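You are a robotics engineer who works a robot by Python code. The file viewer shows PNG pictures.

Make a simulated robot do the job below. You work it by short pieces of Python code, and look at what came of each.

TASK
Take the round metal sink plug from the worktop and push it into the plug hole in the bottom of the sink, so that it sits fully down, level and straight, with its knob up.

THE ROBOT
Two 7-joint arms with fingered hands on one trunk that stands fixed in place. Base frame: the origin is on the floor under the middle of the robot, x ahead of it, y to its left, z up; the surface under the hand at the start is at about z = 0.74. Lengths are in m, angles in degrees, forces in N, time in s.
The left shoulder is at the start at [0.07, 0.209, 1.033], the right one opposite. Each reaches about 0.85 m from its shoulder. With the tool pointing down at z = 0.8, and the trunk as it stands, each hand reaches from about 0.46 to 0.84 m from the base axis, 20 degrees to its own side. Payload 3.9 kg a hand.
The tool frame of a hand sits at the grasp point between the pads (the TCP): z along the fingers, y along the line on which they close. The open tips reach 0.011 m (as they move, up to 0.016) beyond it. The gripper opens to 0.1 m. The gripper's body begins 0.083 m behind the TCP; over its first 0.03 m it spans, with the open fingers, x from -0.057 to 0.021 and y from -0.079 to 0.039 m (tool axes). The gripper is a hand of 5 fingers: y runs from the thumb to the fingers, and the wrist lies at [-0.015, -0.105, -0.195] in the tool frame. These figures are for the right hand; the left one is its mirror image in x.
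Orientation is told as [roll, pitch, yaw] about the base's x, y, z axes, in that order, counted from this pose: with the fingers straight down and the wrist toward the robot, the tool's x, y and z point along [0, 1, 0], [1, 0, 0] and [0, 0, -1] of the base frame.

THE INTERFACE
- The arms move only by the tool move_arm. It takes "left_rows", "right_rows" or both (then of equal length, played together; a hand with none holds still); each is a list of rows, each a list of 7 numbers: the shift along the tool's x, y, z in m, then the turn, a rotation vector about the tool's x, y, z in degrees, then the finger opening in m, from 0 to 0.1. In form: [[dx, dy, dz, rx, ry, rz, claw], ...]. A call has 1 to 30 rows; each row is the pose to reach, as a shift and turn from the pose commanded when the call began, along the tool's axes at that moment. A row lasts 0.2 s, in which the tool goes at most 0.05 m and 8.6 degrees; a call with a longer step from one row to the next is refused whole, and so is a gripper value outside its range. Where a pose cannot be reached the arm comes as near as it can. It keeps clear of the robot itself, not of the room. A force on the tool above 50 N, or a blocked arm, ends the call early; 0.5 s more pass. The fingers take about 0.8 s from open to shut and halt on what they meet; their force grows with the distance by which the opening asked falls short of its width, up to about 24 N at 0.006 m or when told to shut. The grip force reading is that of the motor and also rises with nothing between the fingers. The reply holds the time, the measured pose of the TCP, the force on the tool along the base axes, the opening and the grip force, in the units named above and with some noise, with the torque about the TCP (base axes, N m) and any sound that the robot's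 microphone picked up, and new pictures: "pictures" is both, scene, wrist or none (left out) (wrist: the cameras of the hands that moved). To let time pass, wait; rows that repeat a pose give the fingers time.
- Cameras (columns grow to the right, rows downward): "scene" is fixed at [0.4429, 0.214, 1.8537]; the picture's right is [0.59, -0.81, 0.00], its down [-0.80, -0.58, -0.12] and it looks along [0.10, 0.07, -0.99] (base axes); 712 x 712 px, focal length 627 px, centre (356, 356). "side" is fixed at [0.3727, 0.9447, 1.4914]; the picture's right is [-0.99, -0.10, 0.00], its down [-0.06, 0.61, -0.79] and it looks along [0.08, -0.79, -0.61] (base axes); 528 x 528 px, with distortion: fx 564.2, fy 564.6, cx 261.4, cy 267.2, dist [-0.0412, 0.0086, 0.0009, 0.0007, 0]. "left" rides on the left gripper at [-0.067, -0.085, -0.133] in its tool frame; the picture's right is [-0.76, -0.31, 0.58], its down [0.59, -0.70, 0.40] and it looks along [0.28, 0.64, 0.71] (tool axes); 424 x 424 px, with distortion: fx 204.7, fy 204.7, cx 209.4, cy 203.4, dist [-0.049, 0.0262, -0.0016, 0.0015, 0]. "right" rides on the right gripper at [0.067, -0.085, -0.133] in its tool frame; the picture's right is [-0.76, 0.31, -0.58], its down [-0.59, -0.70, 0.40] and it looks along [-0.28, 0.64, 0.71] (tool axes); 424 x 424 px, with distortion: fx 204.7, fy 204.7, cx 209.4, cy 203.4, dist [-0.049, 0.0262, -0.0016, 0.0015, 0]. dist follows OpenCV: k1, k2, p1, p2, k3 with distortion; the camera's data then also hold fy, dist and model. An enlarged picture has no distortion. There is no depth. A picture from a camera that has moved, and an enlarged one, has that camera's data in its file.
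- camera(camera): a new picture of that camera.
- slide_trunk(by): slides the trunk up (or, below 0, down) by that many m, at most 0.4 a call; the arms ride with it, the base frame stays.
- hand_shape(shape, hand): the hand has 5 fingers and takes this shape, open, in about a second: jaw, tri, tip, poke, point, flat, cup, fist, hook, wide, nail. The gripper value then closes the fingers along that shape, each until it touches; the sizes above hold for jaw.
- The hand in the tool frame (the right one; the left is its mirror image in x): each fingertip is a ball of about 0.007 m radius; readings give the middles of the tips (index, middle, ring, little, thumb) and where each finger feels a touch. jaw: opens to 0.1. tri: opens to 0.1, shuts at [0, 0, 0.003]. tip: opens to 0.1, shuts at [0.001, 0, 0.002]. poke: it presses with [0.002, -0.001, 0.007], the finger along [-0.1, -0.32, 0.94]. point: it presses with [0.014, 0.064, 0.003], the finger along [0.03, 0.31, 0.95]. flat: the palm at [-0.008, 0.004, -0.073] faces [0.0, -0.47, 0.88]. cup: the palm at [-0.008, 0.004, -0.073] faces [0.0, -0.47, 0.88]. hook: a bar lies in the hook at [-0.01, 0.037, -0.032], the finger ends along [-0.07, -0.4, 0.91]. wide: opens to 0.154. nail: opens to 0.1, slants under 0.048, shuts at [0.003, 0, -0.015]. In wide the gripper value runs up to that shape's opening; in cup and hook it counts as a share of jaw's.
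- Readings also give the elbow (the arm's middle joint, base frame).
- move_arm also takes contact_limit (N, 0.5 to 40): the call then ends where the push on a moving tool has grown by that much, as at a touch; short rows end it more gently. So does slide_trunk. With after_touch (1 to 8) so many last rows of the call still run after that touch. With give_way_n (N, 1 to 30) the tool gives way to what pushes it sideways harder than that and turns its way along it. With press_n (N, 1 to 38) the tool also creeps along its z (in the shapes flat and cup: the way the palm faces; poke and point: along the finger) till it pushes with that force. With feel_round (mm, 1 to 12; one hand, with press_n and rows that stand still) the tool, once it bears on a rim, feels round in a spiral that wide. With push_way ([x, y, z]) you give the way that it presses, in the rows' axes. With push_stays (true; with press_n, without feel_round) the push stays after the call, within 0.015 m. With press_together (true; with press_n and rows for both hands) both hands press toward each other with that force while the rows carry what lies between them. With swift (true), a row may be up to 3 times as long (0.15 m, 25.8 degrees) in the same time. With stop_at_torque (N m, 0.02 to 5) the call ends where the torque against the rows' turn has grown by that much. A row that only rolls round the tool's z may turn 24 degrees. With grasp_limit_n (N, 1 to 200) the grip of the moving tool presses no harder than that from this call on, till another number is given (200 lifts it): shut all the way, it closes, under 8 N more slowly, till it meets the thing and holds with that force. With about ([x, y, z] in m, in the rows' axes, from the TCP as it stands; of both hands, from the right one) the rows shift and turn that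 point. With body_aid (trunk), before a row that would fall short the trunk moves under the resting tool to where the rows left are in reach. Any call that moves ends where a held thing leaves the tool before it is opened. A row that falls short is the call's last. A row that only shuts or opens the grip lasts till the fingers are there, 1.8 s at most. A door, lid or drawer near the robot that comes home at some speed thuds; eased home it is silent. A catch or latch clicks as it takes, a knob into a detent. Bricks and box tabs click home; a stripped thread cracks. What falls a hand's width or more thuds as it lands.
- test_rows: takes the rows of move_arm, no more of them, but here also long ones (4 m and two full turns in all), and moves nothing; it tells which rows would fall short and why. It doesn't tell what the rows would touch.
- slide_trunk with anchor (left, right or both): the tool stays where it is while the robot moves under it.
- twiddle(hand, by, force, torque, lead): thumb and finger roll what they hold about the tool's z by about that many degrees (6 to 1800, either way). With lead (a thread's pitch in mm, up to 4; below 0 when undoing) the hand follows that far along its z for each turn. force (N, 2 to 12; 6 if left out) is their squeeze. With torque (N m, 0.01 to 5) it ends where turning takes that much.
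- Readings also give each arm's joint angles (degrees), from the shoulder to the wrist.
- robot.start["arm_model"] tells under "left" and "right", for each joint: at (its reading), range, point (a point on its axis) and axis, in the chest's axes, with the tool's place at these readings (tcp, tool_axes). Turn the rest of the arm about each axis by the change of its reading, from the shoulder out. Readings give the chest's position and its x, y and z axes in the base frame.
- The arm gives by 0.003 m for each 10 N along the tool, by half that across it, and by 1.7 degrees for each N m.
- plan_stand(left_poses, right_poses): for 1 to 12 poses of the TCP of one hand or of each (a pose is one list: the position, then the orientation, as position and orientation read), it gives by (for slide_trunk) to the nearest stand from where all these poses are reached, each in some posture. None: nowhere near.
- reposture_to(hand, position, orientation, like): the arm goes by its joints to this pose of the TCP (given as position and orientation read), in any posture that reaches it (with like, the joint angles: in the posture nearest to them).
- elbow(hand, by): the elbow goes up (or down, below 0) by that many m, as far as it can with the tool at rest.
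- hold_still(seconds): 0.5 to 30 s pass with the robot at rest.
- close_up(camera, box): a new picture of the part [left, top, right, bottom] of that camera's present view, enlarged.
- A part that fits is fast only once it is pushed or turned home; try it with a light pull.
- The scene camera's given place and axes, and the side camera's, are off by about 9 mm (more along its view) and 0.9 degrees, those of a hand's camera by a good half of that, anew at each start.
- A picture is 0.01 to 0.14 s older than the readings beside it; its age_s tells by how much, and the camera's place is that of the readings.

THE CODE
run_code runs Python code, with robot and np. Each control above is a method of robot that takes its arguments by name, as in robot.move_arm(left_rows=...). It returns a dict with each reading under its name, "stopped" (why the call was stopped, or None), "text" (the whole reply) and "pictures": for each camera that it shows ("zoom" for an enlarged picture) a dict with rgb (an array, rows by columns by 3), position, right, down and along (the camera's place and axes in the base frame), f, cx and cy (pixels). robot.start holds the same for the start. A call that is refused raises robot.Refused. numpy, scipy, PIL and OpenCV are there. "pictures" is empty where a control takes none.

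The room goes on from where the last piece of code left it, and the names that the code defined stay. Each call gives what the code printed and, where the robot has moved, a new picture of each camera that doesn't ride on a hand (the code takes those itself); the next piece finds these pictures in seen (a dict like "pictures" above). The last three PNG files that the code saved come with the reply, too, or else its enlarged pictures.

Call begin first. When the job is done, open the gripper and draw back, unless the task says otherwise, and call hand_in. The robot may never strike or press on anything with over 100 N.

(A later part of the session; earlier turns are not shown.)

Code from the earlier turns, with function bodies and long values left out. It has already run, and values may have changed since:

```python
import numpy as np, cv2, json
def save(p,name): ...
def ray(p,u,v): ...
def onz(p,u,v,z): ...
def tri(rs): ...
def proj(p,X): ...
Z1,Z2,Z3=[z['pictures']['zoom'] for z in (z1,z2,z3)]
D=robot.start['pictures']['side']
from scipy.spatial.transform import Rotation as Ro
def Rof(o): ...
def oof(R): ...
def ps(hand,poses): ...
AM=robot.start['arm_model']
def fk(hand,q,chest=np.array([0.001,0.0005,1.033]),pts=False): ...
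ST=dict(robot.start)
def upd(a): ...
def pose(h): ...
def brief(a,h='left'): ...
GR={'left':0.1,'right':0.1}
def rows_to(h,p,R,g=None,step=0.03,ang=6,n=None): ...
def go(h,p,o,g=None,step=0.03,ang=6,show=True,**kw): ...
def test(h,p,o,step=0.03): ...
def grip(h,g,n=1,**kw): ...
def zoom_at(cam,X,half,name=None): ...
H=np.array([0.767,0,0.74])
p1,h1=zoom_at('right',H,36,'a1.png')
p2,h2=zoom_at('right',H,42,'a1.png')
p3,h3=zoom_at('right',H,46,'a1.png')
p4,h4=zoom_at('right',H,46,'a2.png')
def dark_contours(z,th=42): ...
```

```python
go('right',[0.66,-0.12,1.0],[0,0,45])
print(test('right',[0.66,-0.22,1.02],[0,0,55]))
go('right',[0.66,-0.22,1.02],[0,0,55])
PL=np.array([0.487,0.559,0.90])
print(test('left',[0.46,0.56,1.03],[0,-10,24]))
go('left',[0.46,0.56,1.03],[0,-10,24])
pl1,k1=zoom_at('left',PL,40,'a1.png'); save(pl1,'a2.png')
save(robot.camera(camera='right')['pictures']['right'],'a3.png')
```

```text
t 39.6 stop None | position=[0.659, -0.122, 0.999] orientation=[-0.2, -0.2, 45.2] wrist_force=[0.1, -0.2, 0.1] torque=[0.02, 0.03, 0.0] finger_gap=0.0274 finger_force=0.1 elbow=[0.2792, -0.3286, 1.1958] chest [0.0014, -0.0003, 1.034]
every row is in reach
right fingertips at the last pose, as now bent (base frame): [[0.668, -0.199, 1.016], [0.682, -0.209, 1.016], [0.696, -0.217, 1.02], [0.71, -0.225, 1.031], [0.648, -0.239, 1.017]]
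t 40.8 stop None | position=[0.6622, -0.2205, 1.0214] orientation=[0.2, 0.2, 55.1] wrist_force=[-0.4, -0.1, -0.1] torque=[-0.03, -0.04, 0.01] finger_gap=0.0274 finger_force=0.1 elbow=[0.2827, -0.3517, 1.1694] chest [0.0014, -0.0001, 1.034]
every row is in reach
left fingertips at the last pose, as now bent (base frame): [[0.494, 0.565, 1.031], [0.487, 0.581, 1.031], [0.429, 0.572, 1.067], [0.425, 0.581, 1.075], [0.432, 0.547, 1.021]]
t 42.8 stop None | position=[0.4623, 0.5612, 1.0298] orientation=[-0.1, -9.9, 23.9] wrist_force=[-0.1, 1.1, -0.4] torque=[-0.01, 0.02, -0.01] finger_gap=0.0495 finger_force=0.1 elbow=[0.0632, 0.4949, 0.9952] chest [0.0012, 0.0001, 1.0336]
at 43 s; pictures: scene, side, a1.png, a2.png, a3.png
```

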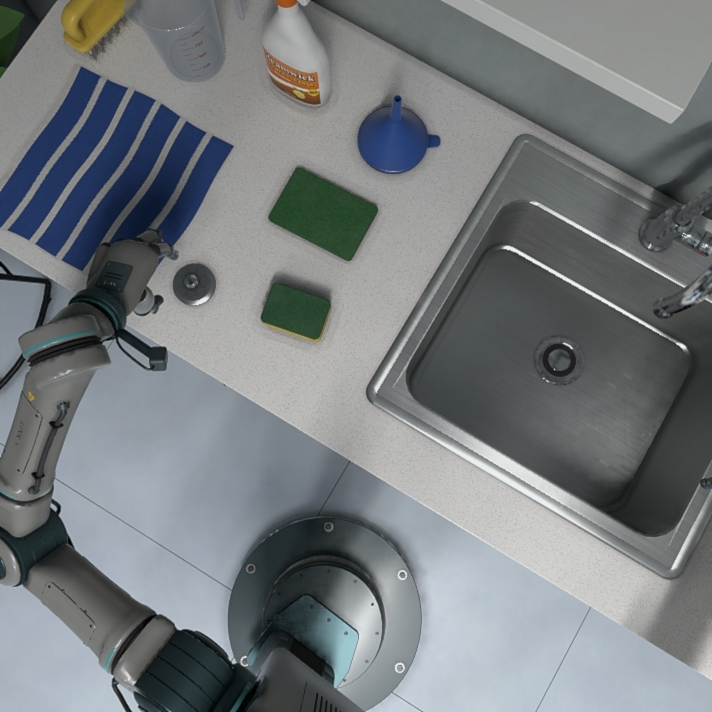

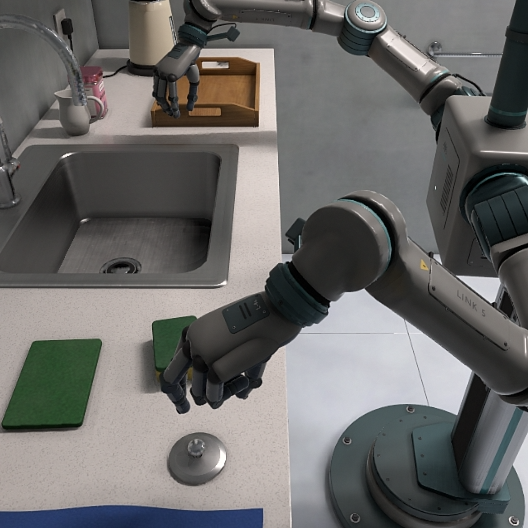

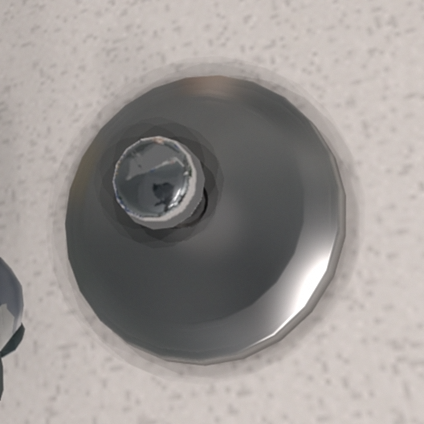

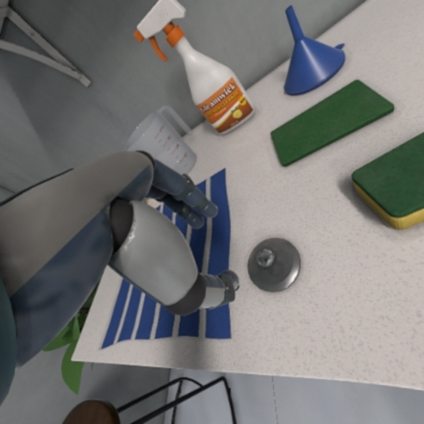

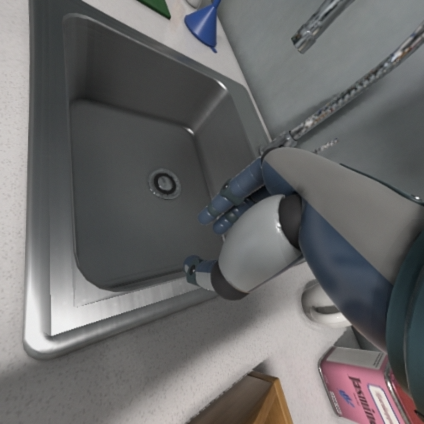

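```python
a=upd(robot.elbow(hand='left',by=0.15)); brief(a); print(a['left_joint angles'])
go('left',[0.44,0.62,0.96],[0,-25,15])
pl2,k2=zoom_at('left',PL,45,'a1.png')
go('left',[0.46,0.54,0.97],[0,-10,45])
pl3,k3=zoom_at('left',PL,45,'a2.png'); save(pl3,'a3.png')
```

```text
t 45.6 stop None | position=[0.4618, 0.5612, 1.0294] orientation=[0.0, -9.9, 23.9] wrist_force=[1.1, 0.6, -0.1] torque=[0.0, 0.01, -0.01] finger_gap=0.0495 finger_force=0.1 elbow=[-0.0006, 0.4709, 1.1351] chest [0.0014, -0.0005, 1.0343]
[45.1, 117.8, 146.5, 102.5, -67.6, -65.7, 42.4]
t 46.8 stop None | position=[0.4384, 0.6188, 0.9598] orientation=[-0.1, -25.5, 15.4] wrist_force=[-0.3, 0.8, 0.0] torque=[-0.04, 0.01, 0.01] finger_gap=0.0495 finger_force=0.1 elbow=[-0.0535, 0.4625, 1.0916] chest [0.0015, 0.0, 1.0343]
t 48.6 stop None | position=[0.4604, 0.5401, 0.9712] orientation=[0.3, -9.7, 44.7] wrist_force=[0.7, -0.7, -0.9] torque=[-0.02, -0.01, 0.0] finger_gap=0.0495 finger_force=0.0 elbow=[0.0152, 0.4741, 1.1352] chest [0.0004, -0.0006, 1.0323]
at 49 s; pictures: scene, side, a1.png, a2.png, a3.png
```

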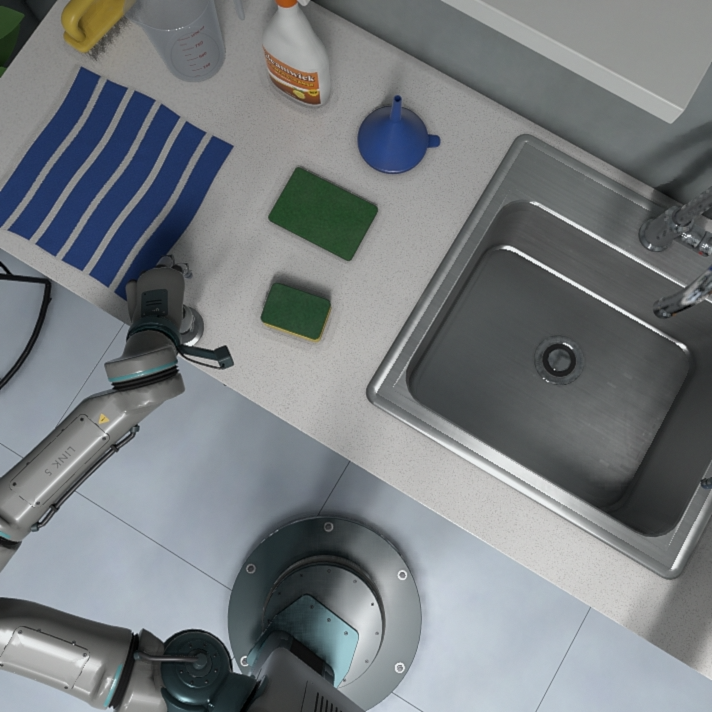

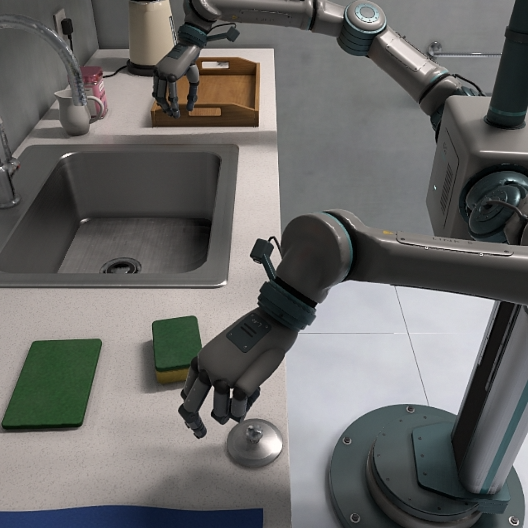

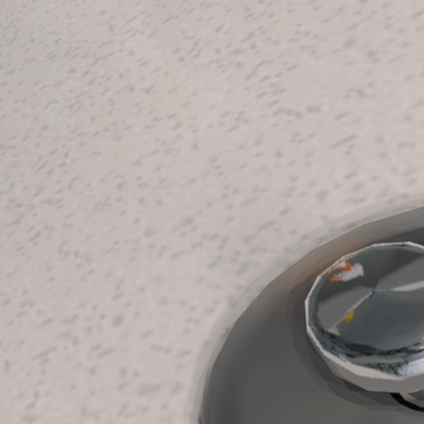

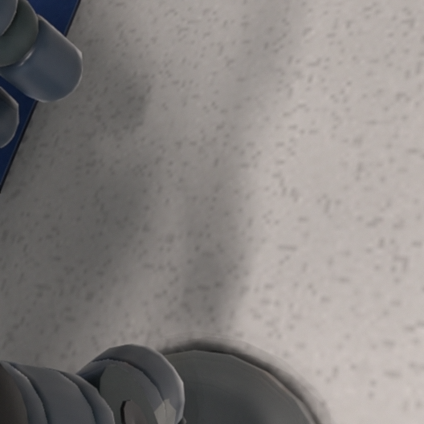

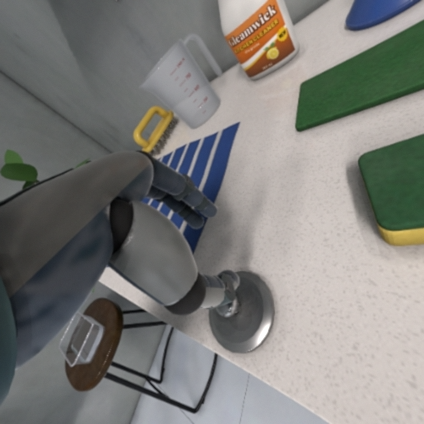

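```python
zs=robot.close_up(camera='side',box=[205,385,305,485])['pictures']['zoom']; save(zs,'a1.png')
zl=robot.close_up(camera='left',box=[190,255,290,355])['pictures']['zoom']; save(zl,'a2.png')
save(pl2,'a3.png')
for z in (0.905,0.915,0.925,0.935,0.945):
    print(z,'k1',onz(k1,153,177,z).round(4),'k2',onz(k2,374,294,z).round(4),'side0',onz(Z3,260,198,z).round(4),'scene0',onz(Z1,326,328,z).round(4),'side now',onz(D,255,431,z).round(4))
print(k1['position'],k2['position'],k3['position'])
print(ST['text'])
```

```text
0.905 k1 [0.4967 0.5723 0.905 ] k2 [0.4483 0.5367 0.905 ] side0 [0.4936 0.5503 0.905 ] scene0 [0.4838 0.5592 0.905 ] side now [0.4252 0.5213 0.905 ]
0.915 k1 [0.4923 0.5675 0.915 ] k2 [0.4395 0.5354 0.915 ] side0 [0.4915 0.557  0.915 ] scene0 [0.4834 0.5555 0.915 ] side now [0.4243 0.5285 0.915 ]
0.925 k1 [0.4879 0.5627 0.925 ] k2 [0.4307 0.5341 0.925 ] side0 [0.4895 0.5638 0.925 ] scene0 [0.4829 0.5519 0.925 ] side now [0.4234 0.5358 0.925 ]
0.935 k1 [0.4835 0.5579 0.935 ] k2 [0.4219 0.5328 0.935 ] side0 [0.4874 0.5705 0.935 ] scene0 [0.4825 0.5483 0.935 ] side now [0.4225 0.543  0.935 ]
0.945 k1 [0.479  0.5531 0.945 ] k2 [0.4132 0.5315 0.945 ] side0 [0.4853 0.5772 0.945 ] scene0 [0.4821 0.5446 0.945 ] side now [0.4217 0.5502 0.945 ]
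[0.3896 0.4559 1.1476] [0.3263 0.5185 1.0439] [0.4307 0.4157 1.0871]
t: 48.6
left_position: [0.4604, 0.5401, 0.9712]
left_orientation: [0.3, -9.7, 44.7]
left_wrist_force: [0.7, -0.7, -0.9]
left_torque: [-0.02, -0.01, 0.0]
left_finger_gap: 0.0495
left_finger_force: 0.0
left_shape: tri
left_fingertips: [[-0.0087, 0.0323, 0.0041], [0.0092, 0.0323, 0.0038], [0.0234, -0.0172, -0.0404], [0.0339, -0.0156, -0.0486], [0.0, -0.0333, 0.0031]]
left_joint angles: [39.8, 116.8, 146.1, 114.4, -87.3, -75.1, 83.7]
left_elbow: [0.0152, 0.4741, 1.1352]
right_position: [0.6624, -0.2205, 1.0216]
right_orientation: [0.2, 0.3, 55.1]
right_wrist_force: [0.7, -0.2, 0.4]
right_torque: [0.0, 0.0, 0.0]
right_finger_gap: 0.0274
right_finger_force: 0.1
right_shape: jaw
right_fingertips: [[0.0047, 0.0221, 0.0051], [-0.0109, 0.0219, 0.0041], [-0.0272, 0.0231, -0.0008], [-0.0427, 0.0254, -0.0112], [0.0, -0.0237, 0.0034]]
right_joint angles: [126.2, 34.5, 52.3, 53.5, -7.7, -83.0, -23.5]
right_elbow: [0.2835, -0.3513, 1.1649]
left joints allow a turn about the tool's z of: [130.0, -50.0]
trunk travel left (down, up): [-0.675, 0.165]
chest position: [0.0004, -0.0006, 1.0323]
chest axes: [[1.0, 0.0, -0.0003], [0.0, 1.0, 0.0002], [0.0003, -0.0002, 1.0]]
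at 49 s; pictures: a1.png, a2.png, a3.png
```

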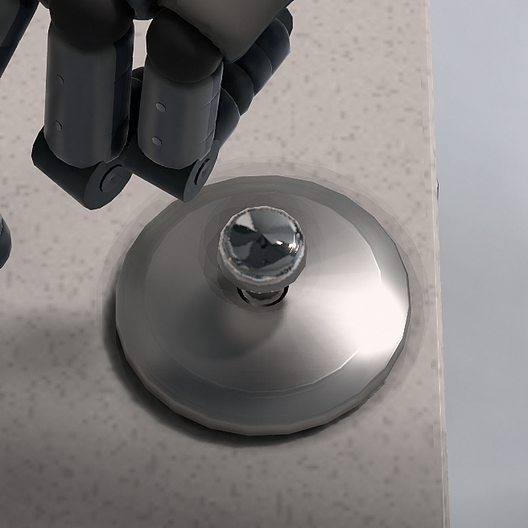

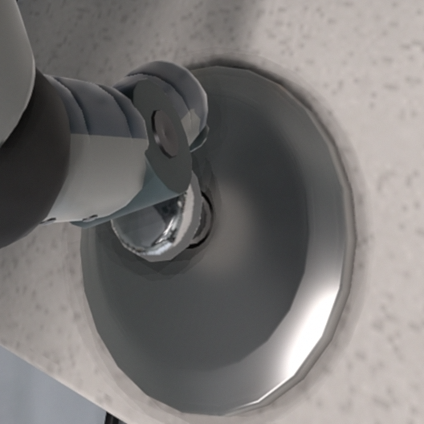

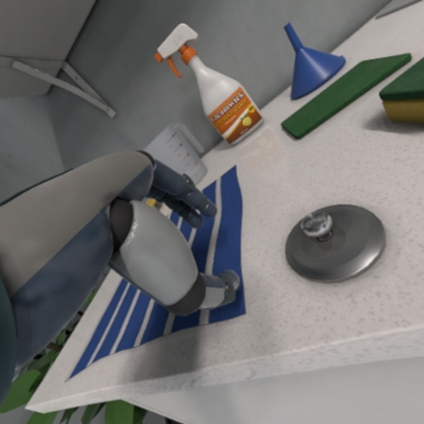

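```python
p,R=pose('left')
a=go('left',p+[0,0,0.06],R,step=0.008); print(a['left_joint angles'])
a=go('left',p+[0,0,0.17],R,step=0.015); print(a['left_joint angles'])
from scipy.optimize import least_squares
RNG=np.array(AM['left']['range'])
def ik(h,p,R,q0,chest,elb=None,w=0.002):
    def f(q):
        X,A,P=fk(h,q,chest,pts=True)
        r=[*(X-p)*100,*Ro.from_matrix(A@R.T).as_rotvec()*30,*((q-q0)*w)]
        if elb is not None: r.append((P[3][2]-elb)*5)
        return r
    s=least_squares(f,np.clip(q0,RNG[:,0]+1,RNG[:,1]-1),bounds=(RNG[:,0],RNG[:,1]))
    X,A,P=fk(h,s.x,chest,pts=True)
    return s.x,np.linalg.norm(X-p),P
q0=np.array([130,40,50,80,0,-80,20.])
for cz in (1.033,1.12):
  for yaw in (20,45):
    for e in (0.05,0.12,0.2):
        q,err,P=ik('left',np.array([0.427,0.533,0.925]),Rof([0,-10,yaw]),q0,np.array([0,0,cz]),cz+e)
        print('plug',cz,yaw,q.round(0),round(err,4),P[3].round(2))
for cz in (1.033,1.0):
  for pit in (-8,-12):
    for e in (0.03,0.08):
        q,err,P=ik('left',np.array([0.773,0.003,0.765]),Rof([0,pit,-12]),q0,np.array([0,0,cz]),cz+e)
        print('hole',cz,pit,q.round(0),round(err,4),P[3].round(2),P[5].round(3))
```

```text
t 50.6 stop None | position=[0.4604, 0.5402, 1.0272] orientation=[0.4, -9.7, 44.5] wrist_force=[0.1, -0.8, 0.4] torque=[-0.02, 0.02, -0.03] finger_gap=0.0495 finger_force=0.0 elbow=[0.0421, 0.4925, 1.0827] chest [0.0001, -0.0004, 1.0322]
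[55.2, 104.0, 147.8, 109.2, -82.0, -97.9, 82.5]
t 52.7 stop None | position=[0.4589, 0.5407, 1.1454] orientation=[0.3, -9.7, 45.0] wrist_force=[-0.1, -0.8, 0.0] torque=[0.02, -0.01, -0.01] finger_gap=0.0495 finger_force=0.0 elbow=[0.1412, 0.4899, 1.0598] chest [-0.0004, -0.0001, 1.0351]
[94.6, 80.3, 135.1, 94.4, -74.3, -137.4, 89.1]
plug 1.033 20 [ 74. 120. 111. 119. -83. -58.  42.] 0.0 [-0.04  0.47  1.08]
plug 1.033 20 [ 50. 127. 125. 119. -79. -42.  39.] 0.0 [-0.04  0.45  1.15]
plug 1.033 20 [ 27. 140. 132. 119. -65. -22.  27.] 0.0 [-0.01  0.41  1.23]
plug 1.033 45 [170.   5. -44. 124. -62.   3.  63.] 0.0004 [0.14 0.25 1.31]
plug 1.033 45 [170.   5. -44. 124. -62.   3.  64.] 0.0003 [0.14 0.25 1.31]
plug 1.033 45 [170.   5. -44. 124. -62.   3.  64.] 0.0003 [0.14 0.25 1.31]
plug 1.12 20 [  71.  119.   99.  120. -100.  -42.   46.] 0.0 [-0.04  0.47  1.16]
plug 1.12 20 [  44.  124.  115.  120. -102.  -28.   51.] 0.0 [-0.02  0.46  1.23]
plug 1.12 20 [  21.  133.  127.  120. -114.  -12.   67.] 0.0001 [0.02 0.44 1.29]
plug 1.12 45 [ 170.   25.  -40.  125. -146.  -22.  150.] 0.0005 [0.14 0.35 1.37]
plug 1.12 45 [ 170.   25.  -40.  125. -146.  -22.  150.] 0.0003 [0.14 0.35 1.37]
plug 1.12 45 [ 170.   25.  -40.  125. -146.  -22.  150.] 0.0002 [0.14 0.35 1.37]
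hole 1.033 -8 [102.  -9.  21.  40. -35. -24.  33.] 0.0 [0.35 0.15 1.07] [0.648 0.045 0.943]
hole 1.033 -8 [104. -13.   9.  41. -14. -21.  22.] 0.0002 [0.35 0.14 1.07] [0.647 0.045 0.943]
hole 1.033 -12 [106. -13.   9.  47. -28. -13.  32.] 0.0001 [0.35 0.14 1.08] [0.636 0.047 0.934]
hole 1.033 -12 [107. -15.   6.  47. -19. -12.  26.] 0.0001 [0.35 0.13 1.08] [0.636 0.047 0.934]
hole 1.0 -8 [102.   0.  44.  43. -64. -34.  45.] 0.0 [0.36 0.19 1.04] [0.648 0.045 0.943]
hole 1.0 -8 [108. -12.  12.  43. -17. -24.  24.] 0.0001 [0.35 0.14 1.06] [0.648 0.045 0.943]
hole 1.0 -12 [101.   5.  50.  50. -85. -33.  58.] 0.0 [0.36 0.21 1.04] [0.636 0.047 0.934]
hole 1.0 -12 [111. -13.   9.  50. -21. -15.  27.] 0.0 [0.34 0.14 1.07] [0.636 0.047 0.934]
at 53 s; pictures: scene, side
```

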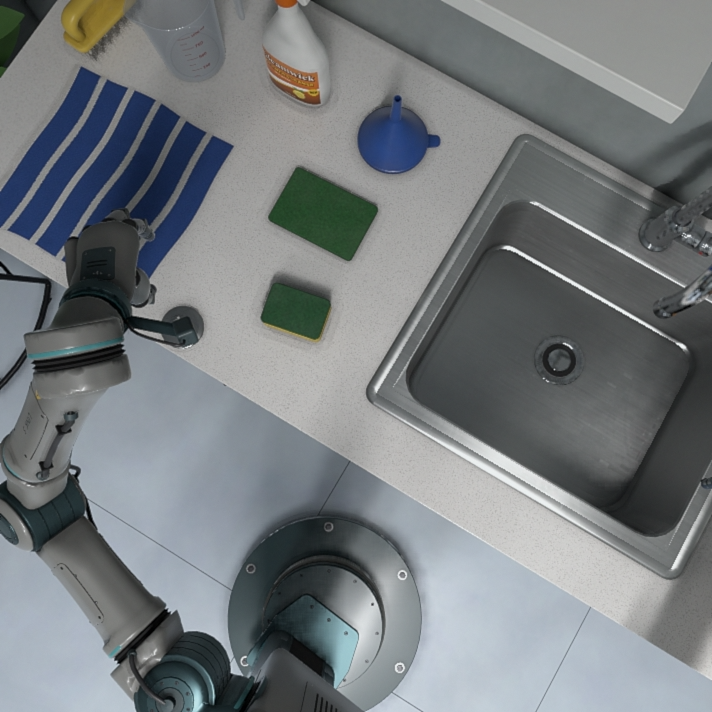

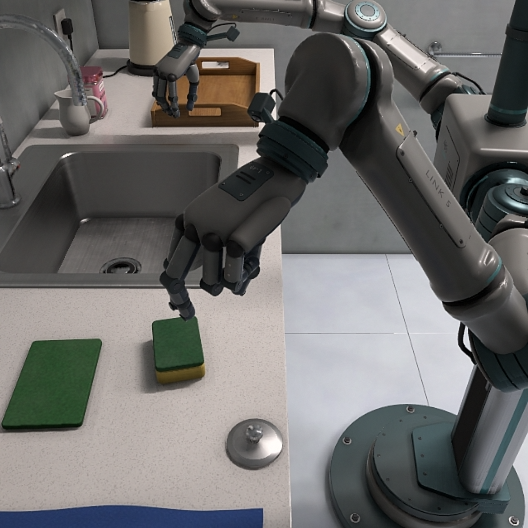

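```python
rs=np.random.RandomState(0)
def jac(h,q,chest):
    X0,A0=fk(h,q,chest); J=np.zeros((6,7))
    for i in range(7):
        d=np.zeros(7); d[i]=0.01; X,A=fk(h,q+d,chest)
        J[:3,i]=(X-X0)/np.radians(.01); J[3:,i]=Ro.from_matrix(A@A0.T).as_rotvec()/np.radians(.01)*0.25
    return J
for cz,yaw in ((1.033,10),(1.033,35),(1.15,10),(1.15,35)):
    sols=[]
    for j2 in (0,15,30,45,60,75):
        q0=np.array([20,j2,60,115,0,-100,40.]); p=np.array([0.427,0.533,0.925]);R=Rof([0,-10,yaw]);ch=np.array([0,0,cz])
        def f(q):
            X,A=fk('left',q,ch); return [*(X-p)*100,*Ro.from_matrix(A@R.T).as_rotvec()*30,(q[1]-j2)*0.02]
        s=least_squares(f,q0,bounds=(RNG[:,0],RNG[:,1]))
        X,A,P=fk('left',s.x,ch,pts=True)
        print(cz,yaw,s.x.round(0),round(np.linalg.norm(X-p),4),P[3].round(2),'smin',np.linalg.svd(jac('left',s.x,ch))[1][-1].round(3))
```

```text
1.033 10 [  66.    0. -115.  115. -139. -153.   -5.] 0.0 [0.34 0.24 0.93] smin 0.101
1.033 10 [  42.   15. -127.  115.  -98. -162.   31.] 0.0 [0.26 0.31 0.84] smin 0.036
1.033 10 [  22.   30. -131.  115.  -90. -141.   35.] 0.0 [0.18 0.37 0.82] smin 0.075
1.033 10 [  -1.   45. -129.  115.  -86. -117.   34.] 0.0 [0.09 0.43 0.85] smin 0.106
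1.033 10 [107. 117.  90. 115. -77. -71.  27.] 0.0005 [-0.03  0.48  1.  ] smin 0.102
1.033 10 [107. 117.  90. 115. -77. -71.  27.] 0.0003 [-0.03  0.48  1.  ] smin 0.102
1.033 35 [  48.    0. -129.  122. -152. -133.   13.] 0.0 [0.3  0.23 0.86] smin 0.109
1.033 35 [  32.   15. -135.  122. -127. -141.   38.] 0.0 [0.23 0.3  0.81] smin 0.081
1.033 35 [  17.   30. -138.  122. -112. -136.   53.] 0.0 [0.16 0.37 0.81] smin 0.071
1.033 35 [  -1.   45. -135.  122. -103. -122.   61.] 0.0 [0.09 0.43 0.84] smin 0.083
1.033 35 [106. 114.  90. 122. -96. -84.  69.] 0.0005 [-0.02  0.48  1.01] smin 0.1
1.033 35 [106. 114.  90. 122. -96. -84.  69.] 0.0003 [-0.02  0.48  1.01] smin 0.1
1.15 10 [  37.    0. -115.  115. -126. -131.   -8.] 0.0 [0.25 0.24 0.93] smin 0.087
1.15 10 [  11.   15. -126.  115. -109. -118.    9.] 0.0 [0.14 0.31 0.89] smin 0.092
1.15 10 [  -9.   30. -130.  115. -102.  -99.   15.] 0.0 [0.05 0.37 0.91] smin 0.107
1.15 10 [ -32.   45. -128.  115.  -97.  -78.   19.] 0.0 [-0.01  0.43  0.98] smin 0.108
1.15 10 [ 77. 118.  90. 115. -90. -35.  23.] 0.0005 [-0.04  0.48  1.17] smin 0.053
1.15 10 [ 77. 118.  90. 115. -90. -35.  23.] 0.0004 [-0.04  0.48  1.17] smin 0.052
1.15 35 [  20.   -0. -128.  123. -144. -111.   14.] 0.0 [0.19 0.23 0.89] smin 0.097
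1.15 35 [   3.   15. -135.  123. -132. -107.   32.] 0.0 [0.11 0.3  0.88] smin 0.092
1.15 35 [ -12.   30. -137.  123. -124.  -99.   45.] 0.0 [0.04 0.37 0.91] smin 0.092
1.15 35 [ -30.   45. -134.  123. -119.  -87.   56.] 0.0 [-0.01  0.43  0.98] smin 0.095
1.15 35 [  78.  115.   90.  123. -119.  -56.   78.] 0.0005 [-0.02  0.48  1.17] smin 0.079
1.15 35 [  78.  115.   90.  123. -119.  -56.   78.] 0.0003 [-0.02  0.48  1.17] smin 0.079
at 53 s; pictures: none, as the robot has not moved
```

```python
a=go('left',[0.57,0.42,1.10],[0,-10,15],step=0.012,ang=2); print(a['left_joint angles'])
a=go('left',[0.64,0.24,1.04],[0,-10,0],step=0.012,ang=2); print(a['left_joint angles'])
print(test('left',[0.71,0.05,0.96],[0,-10,-12]))
```

```text
t 56.4 stop None | position=[0.573, 0.418, 1.0991] orientation=[0.0, -10.2, 15.0] wrist_force=[-0.8, 0.5, -0.7] torque=[0.01, -0.07, 0.0] finger_gap=0.0495 finger_force=0.0 elbow=[0.1816, 0.474, 1.0639] chest [-0.0002, -0.0009, 1.0314]
[97.5, 71.5, 121.4, 92.3, -78.0, -107.0, 63.0]
t 60.1 stop None | position=[0.638, 0.2418, 1.0403] orientation=[0.1, -9.9, -0.1] wrist_force=[0.6, 0.9, 0.3] torque=[-0.01, -0.02, -0.01] finger_gap=0.0495 finger_force=0.0 elbow=[0.257, 0.4273, 1.049] chest [-0.0001, 0.0012, 1.0344]
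[90.2, 54.2, 118.9, 94.6, -86.7, -97.6, 65.2]
every row is in reach
left fingertips at the last pose, as now bent (base frame): [[0.74, 0.033, 0.962], [0.743, 0.051, 0.962], [0.692, 0.077, 0.998], [0.693, 0.087, 1.006], [0.679, 0.055, 0.952]]
at 60 s; pictures: scene, side
```

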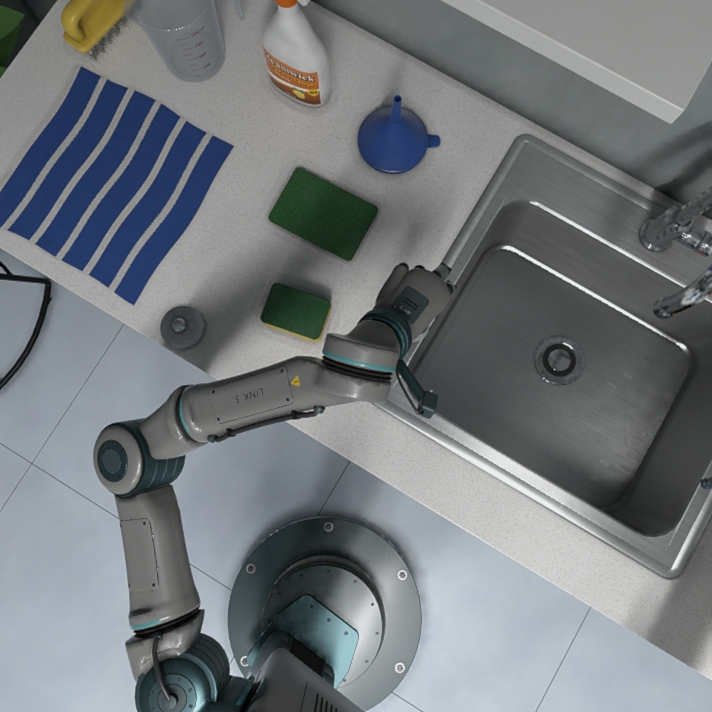

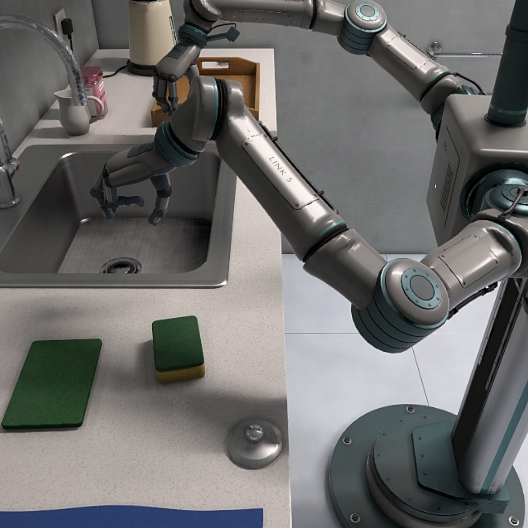

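```python
a=go('left',[0.70,0.06,0.96],[0,-10,-12],step=0.012,ang=2); print(a['left_joint angles'])
H=np.array([0.773,0.003,0.74])
q1,g1=zoom_at('left',H,42,'a1.png')
a=go('left',[0.75,0.06,0.86],[0,-10,-12],step=0.01,ang=2,contact_limit=8); print(a['left_joint angles'])
q2,g2=zoom_at('left',H,50,'a2.png'); save(q2,'a3.png')
print(test('left',[0.773,0.003,0.765],[0,-10,-12],0.01))
```

```text
t 64.2 stop None | position=[0.6994, 0.0578, 0.9613] orientation=[-0.2, -10.0, -12.2] wrist_force=[-0.4, -0.2, -0.3] torque=[0.01, 0.01, -0.01] finger_gap=0.0495 finger_force=0.0 elbow=[0.3359, 0.3247, 1.0275] chest [-0.0009, 0.0007, 1.0297]
[87.6, 28.9, 110.6, 79.1, -99.5, -83.2, 61.0]
t 69.2 stop None | position=[0.7503, 0.0609, 0.8577] orientation=[0.0, -10.2, -11.8] wrist_force=[-0.3, 0.2, -0.6] torque=[0.01, 0.04, 0.01] finger_gap=0.0495 finger_force=0.1 elbow=[0.3439, 0.294, 0.9884] chest [-0.0004, 0.0005, 1.0345]
[78.7, 23.0, 108.8, 65.5, -111.2, -67.2, 51.7]
every row is in reach
left fingertips at the last pose, as now bent (base frame): [[0.803, -0.012, 0.768], [0.807, 0.006, 0.768], [0.755, 0.032, 0.804], [0.757, 0.042, 0.812], [0.742, 0.01, 0.758]]
at 69 s; pictures: scene, side, a1.png, a2.png, a3.png
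```

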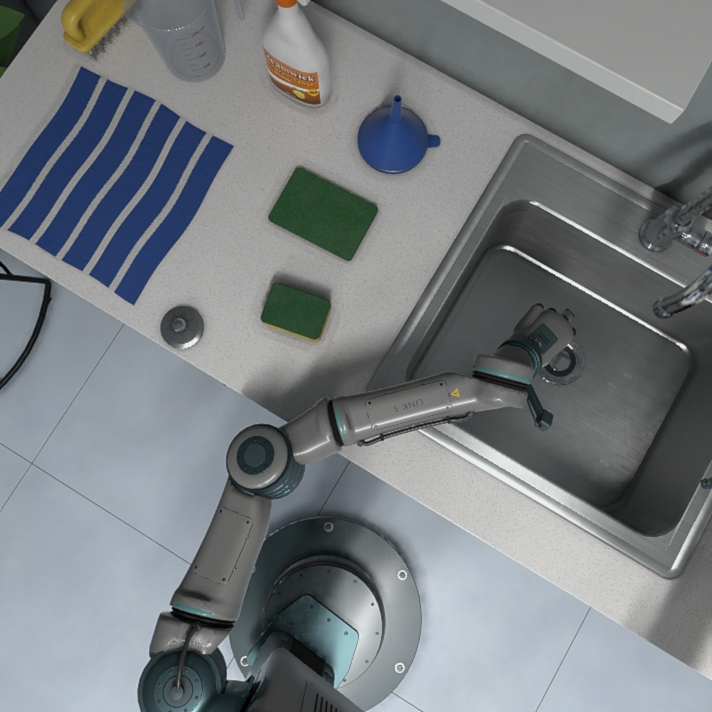

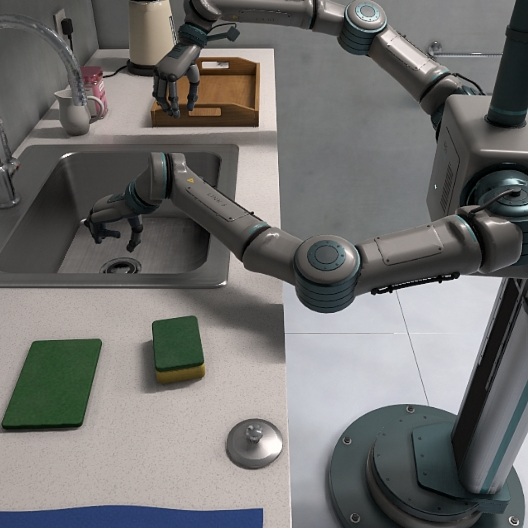

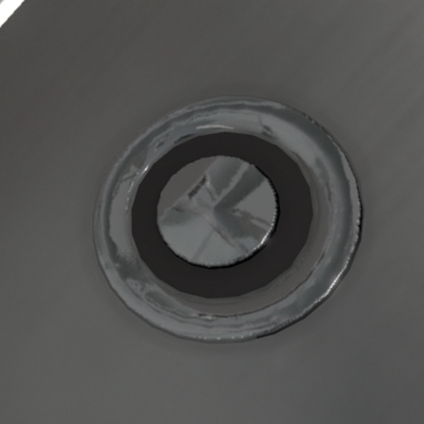

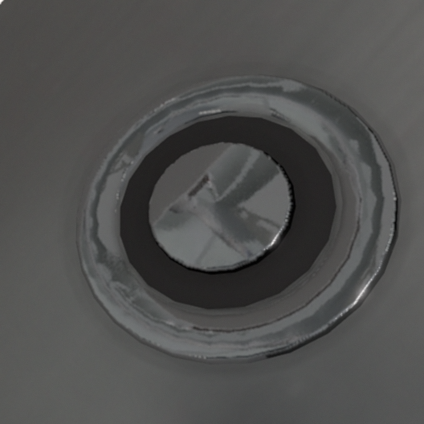

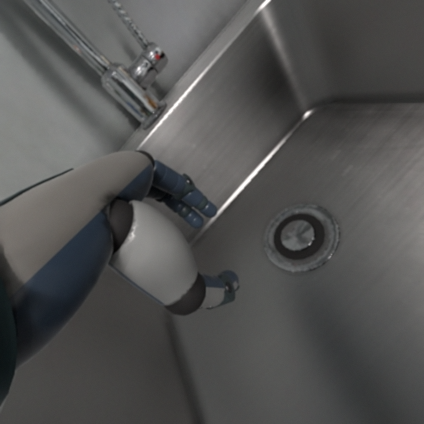

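```python
for i in range(3):
    a=upd(robot.elbow(hand='left',by=0.04)); brief(a); print(a['left_joint angles'])
def circ(z,c,zz):
    Pn=np.array([onz(z,u,v,zz) for u,v in c])[:,:2]
    A=np.c_[2*Pn,np.ones(len(Pn))]; s=np.linalg.lstsq(A,(Pn**2).sum(1),rcond=None)[0]
    rr=np.sqrt(s[2]+s[0]**2+s[1]**2)
    return s[:2].round(4),round(float(rr),4),round(float(np.std(np.linalg.norm(Pn-s[:2],axis=1))),4)
for zz in (0.73,0.74,0.75):
  for z in (g1,g2):
    o,i=dark_contours(z,58); print(zz,circ(z,o[::3],zz),circ(z,i[::3],zz))
print('flange',circ(g2,[(77,240),(100,160),(160,100),(250,75),(330,95),(385,155),(398,215),(375,285),(320,335),(230,361),(150,345),(100,305)],0.74))
```

```text
t 70.6 stop None | position=[0.7502, 0.0616, 0.8563] orientation=[-0.1, -10.1, -11.8] wrist_force=[-1.2, 0.1, -1.8] torque=[-0.03, -0.14, 0.0] finger_gap=0.0495 finger_force=0.0 elbow=[0.3453, 0.3035, 1.0278] chest [-0.0001, 0.0007, 1.0345]
[88.5, 24.7, 91.7, 65.6, -103.3, -59.1, 54.8]
t 71.7 stop None | position=[0.7503, 0.0621, 0.8558] orientation=[-0.1, -10.2, -11.8] wrist_force=[0.1, 0.1, -0.5] torque=[0.0, -0.01, 0.0] finger_gap=0.0495 finger_force=0.1 elbow=[0.3433, 0.2975, 1.0714] chest [0.0003, -0.0003, 1.0315]
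[100.1, 23.4, 72.4, 65.8, -93.9, -49.3, 56.8]
t 72.6 stop None | position=[0.7501, 0.0617, 0.8561] orientation=[0.0, -10.4, -11.8] wrist_force=[0.5, 0.6, 0.3] torque=[-0.02, 0.0, -0.01] finger_gap=0.0495 finger_force=0.1 elbow=[0.341, 0.2797, 1.1091] chest [-0.001, 0.0001, 1.034]
[109.3, 18.9, 54.9, 65.8, -84.4, -39.1, 56.8]
0.73 (array([0.7768, 0.0016]), 0.0316, 0.0002) (array([0.7781, 0.0015]), 0.0211, 0.0002)
0.73 (array([ 7.789e-01, -4.000e-04]), 0.032, 0.0002) (array([ 7.804e-01, -5.000e-04]), 0.0215, 0.0002)
0.74 (array([0.7711, 0.002 ]), 0.0307, 0.0002) (array([0.7724, 0.002 ]), 0.0205, 0.0002)
0.74 (array([7.729e-01, 3.000e-04]), 0.0307, 0.0002) (array([7.743e-01, 2.000e-04]), 0.0206, 0.0002)
0.75 (array([0.7654, 0.0024]), 0.0298, 0.0002) (array([0.7667, 0.0024]), 0.0199, 0.0002)
0.75 (array([0.7668, 0.0011]), 0.0294, 0.0002) (array([0.7682, 0.0009]), 0.0198, 0.0002)
flange (array([7.727e-01, 4.000e-04]), 0.0452, 0.0003)
at 73 s; pictures: scene, side
```

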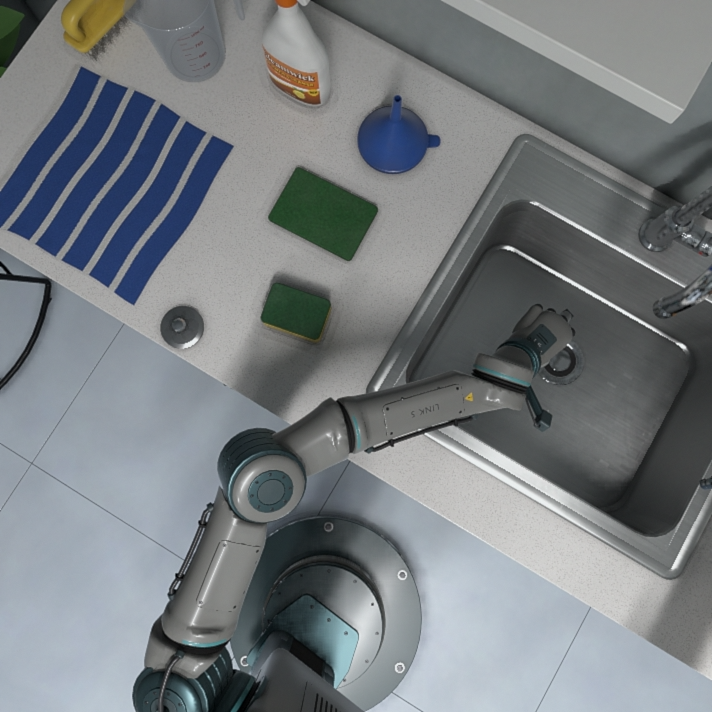

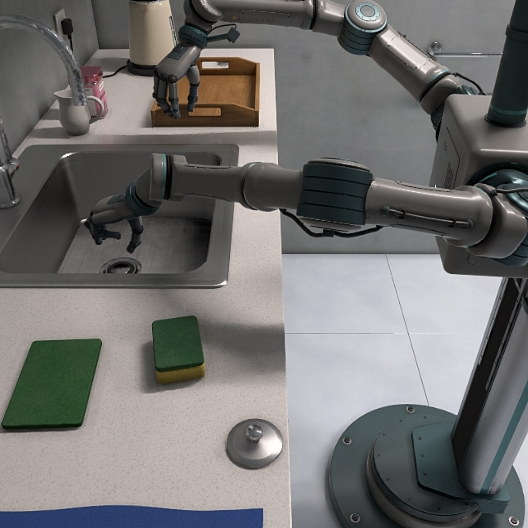

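```python
a=upd(robot.elbow(hand='left',by=0.03)); brief(a)
a=upd(robot.hand_shape(shape='poke',hand='left')); print(a['left_fingertips'],a['left_finger_gap'])
GR['left']=0.05
H=np.array([0.772,0.001,0.742])
a=go('left',[0.772,0.001,0.80],[0,-12,-12],step=0.01,ang=2,contact_limit=8); print(a['left_joint angles'],a['left_fingertips'])
q3,g3=zoom_at('left',H,70,'a1.png')
pr,zr=zoom_at('right',H,60,'a2.png'); save(pr,'a3.png')
```

```text
t 73.4 stop None | position=[0.7501, 0.0619, 0.8562] orientation=[-0.1, -10.3, -11.8] wrist_force=[-0.6, 0.3, -0.3] torque=[0.03, 0.04, 0.01] finger_gap=0.0495 finger_force=0.1 elbow=[0.3371, 0.256, 1.1393] chest [-0.0003, -0.0005, 1.0343]
[[-0.0016, 0.0077, 0.0011], [0.0093, -0.0099, -0.0273], [0.0244, -0.0147, -0.0328], [0.037, -0.014, -0.0406], [-0.0119, 0.0009, -0.0358]] 0.0001
t 79.0 stop None | position=[0.7725, 0.0011, 0.8047] orientation=[0.1, -11.4, -11.7] wrist_force=[-0.1, -0.4, 0.5] torque=[0.02, 0.01, 0.01] finger_gap=0.0001 finger_force=0.0 elbow=[0.3563, 0.1958, 1.0822] chest [-0.0001, -0.0004, 1.0343]
[104.6, 1.0, 40.7, 49.6, -74.0, -28.8, 55.9] [[-0.0031, 0.0009, 0.0006], [0.0092, -0.012, -0.0318], [0.0245, -0.0169, -0.0411], [0.0343, -0.016, -0.0476], [-0.0067, -0.0032, -0.0389]]
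at 79 s; pictures: scene, side, a1.png, a2.png, a3.png
```

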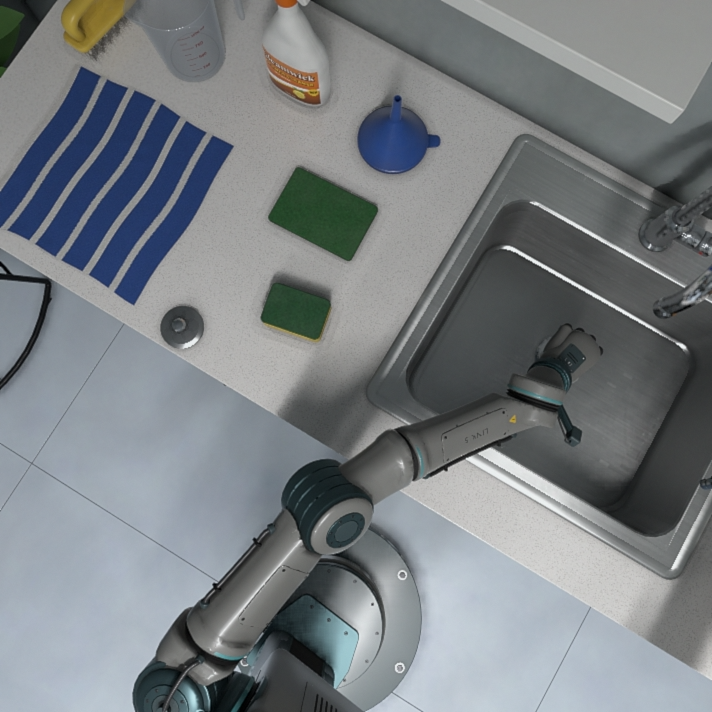

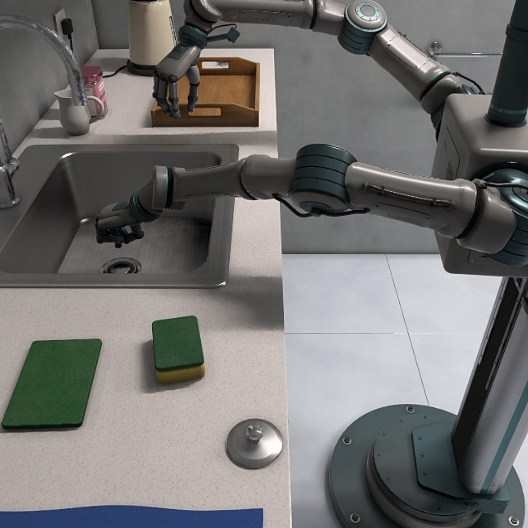

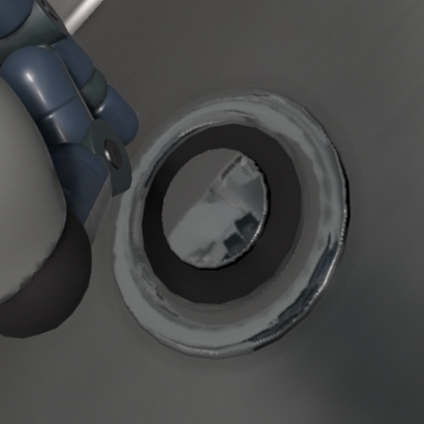

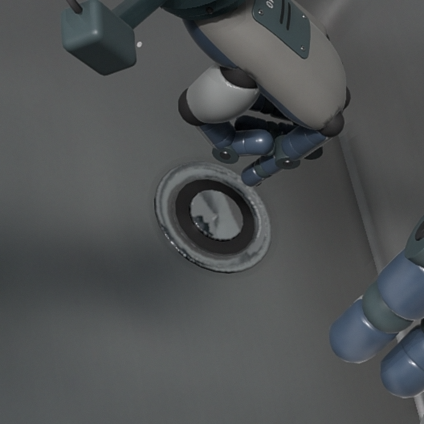

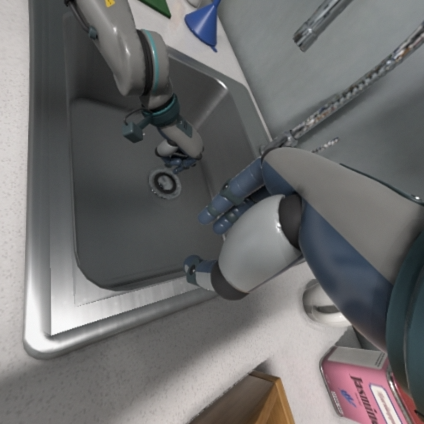

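```python
def fixto(h,p,o,n=2,**kw):
    for i in range(n):
        a=go(h,p,o,step=0.006,ang=1.5,show=False,**kw)
        if a['stopped']: break
        a=upd(robot.hold_still(seconds=0.5))
        pp,R=pose(h)
        if np.linalg.norm(pp-p)<0.0007: break
    brief(a,h); return a
def tips(h):
    p,R=pose(h); return p+np.array(ST[h+'_fingertips'])@R.T
def armpts(h='left'):
    return fk(h,np.array(ST[h+'_joint angles']),np.array(ST['chest position']),pts=True)[2]
def clear():
    P=armpts(); e,w=P[3],P[5]
    t=(w[0]-0.565)/(w[0]-e[0]); return (w+t*(e-w)).round(3)
O=[0,-9,-12]
fixto('left',np.array([0.772,0.003,0.775]),O,contact_limit=6); print('forearm over rim',clear())
a=upd(robot.elbow(hand='left',by=0.02)); brief(a); print('forearm over rim',clear(),a['left_joint angles'])
a=go('left',[0.772,0.003,0.745],O,step=0.002,contact_limit=2); print(tips('left')[0],clear())
a=upd(robot.hold_still(seconds=0.5)); brief(a); print(a['text'])
q3,g3=zoom_at('left',H,80,'a1.png')
pr,zr=zoom_at('right',H,40,'a2.png')
```

```text
t 82.1 stop None | position=[0.7725, 0.0045, 0.7737] orientation=[-0.4, -9.1, -12.2] wrist_force=[-0.2, -0.2, 0.0] torque=[0.03, -0.01, -0.03] finger_gap=0.0001 finger_force=0.2 elbow=[0.357, 0.1905, 1.06] chest [-0.0002, -0.0003, 1.0343]
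forearm over rim [0.565 0.088 0.978]
t 83.2 stop None | position=[0.7722, 0.0043, 0.7741] orientation=[-0.3, -8.8, -12.3] wrist_force=[-0.5, -0.4, 0.5] torque=[0.02, -0.02, 0.0] finger_gap=0.0001 finger_force=0.1 elbow=[0.3528, 0.1699, 1.0746] chest [0.0008, 0.0003, 1.0356]
forearm over rim [0.565 0.081 0.986] [103.0, -5.1, 28.1, 43.3, -49.1, -24.8, 40.2]
t 87.1 stop stopped in row 15 (left hand): the force on the tool changed by as much as was asked; the commanded pose now lies on the row's line, as far along as the tool got | position=[0.772, 0.0031, 0.7463] orientation=[0.0, -9.1, -11.6] wrist_force=[-0.7, -0.2, 0.2] torque=[-0.03, -0.01, -0.01] finger_gap=0.0001 finger_force=0.0 elbow=[0.3526, 0.1588, 1.057] chest [0.0005, 0.0003, 1.0356]
[ 7.72340137e-01 -1.34456935e-04  7.45849894e-01] [0.565 0.077 0.96 ]
t 87.6 stop None | position=[0.772, 0.0033, 0.7462] orientation=[0.1, -9.1, -11.6] wrist_force=[-0.5, -0.5, 0.8] torque=[0.01, 0.0, -0.02] finger_gap=0.0001 finger_force=0.1 elbow=[0.354, 0.1608, 1.0545] chest [0.0005, 0.0003, 1.0356]
t: 87.6
left_position: [0.772, 0.0033, 0.7462]
left_orientation: [0.1, -9.1, -11.6]
left_wrist_force: [-0.5, -0.5, 0.8]
left_mean force: [0.18, 0.36, 0.32]
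left_torque: [0.01, 0.0, -0.02]
left_finger_gap: 0.0001
left_finger_force: 0.1
left_shape: poke
left_fingertips: [[-0.0034, 0.0023, 0.0007], [0.0092, -0.012, -0.0318], [0.0245, -0.0169, -0.0411], [0.0343, -0.016, -0.0476], [-0.0067, -0.0032, -0.0389]]
left_touch: [[-0.0064, 0.0042, 0.0085], -, -, -, -]
left_joint angles: [99.4, -7.0, 25.3, 40.4, -50.0, -22.6, 41.8]
left_elbow: [0.354, 0.1608, 1.0545]
right_position: [0.6624, -0.2207, 1.0202]
right_orientation: [0.1, 0.3, 55.1]
right_wrist_force: [0.0, 0.1, 0.1]
right_mean force: [-0.12, -0.11, 0.39]
right_torque: [0.01, -0.01, -0.03]
right_finger_gap: 0.0274
right_finger_force: 0.0
right_shape: jaw
right_fingertips: [[0.0047, 0.0221, 0.0051], [-0.0109, 0.0219, 0.0041], [-0.0272, 0.0231, -0.0008], [-0.0427, 0.0254, -0.0112], [0.0, -0.0237, 0.0034]]
right_joint angles: [126.3, 34.6, 51.6, 54.1, -7.6, -82.2, -24.1]
right_elbow: [0.2832, -0.3521, 1.1663]
trunk travel left (down, up): [-0.676, 0.164]
chest position: [0.0005, 0.0003, 1.0356]
chest axes: [[1.0, 0.0, 0.0001], [0.0, 1.0, 0.0], [-0.0001, 0.0, 1.0]]
at 88 s; pictures: scene, side, a1.png, a2.png
```

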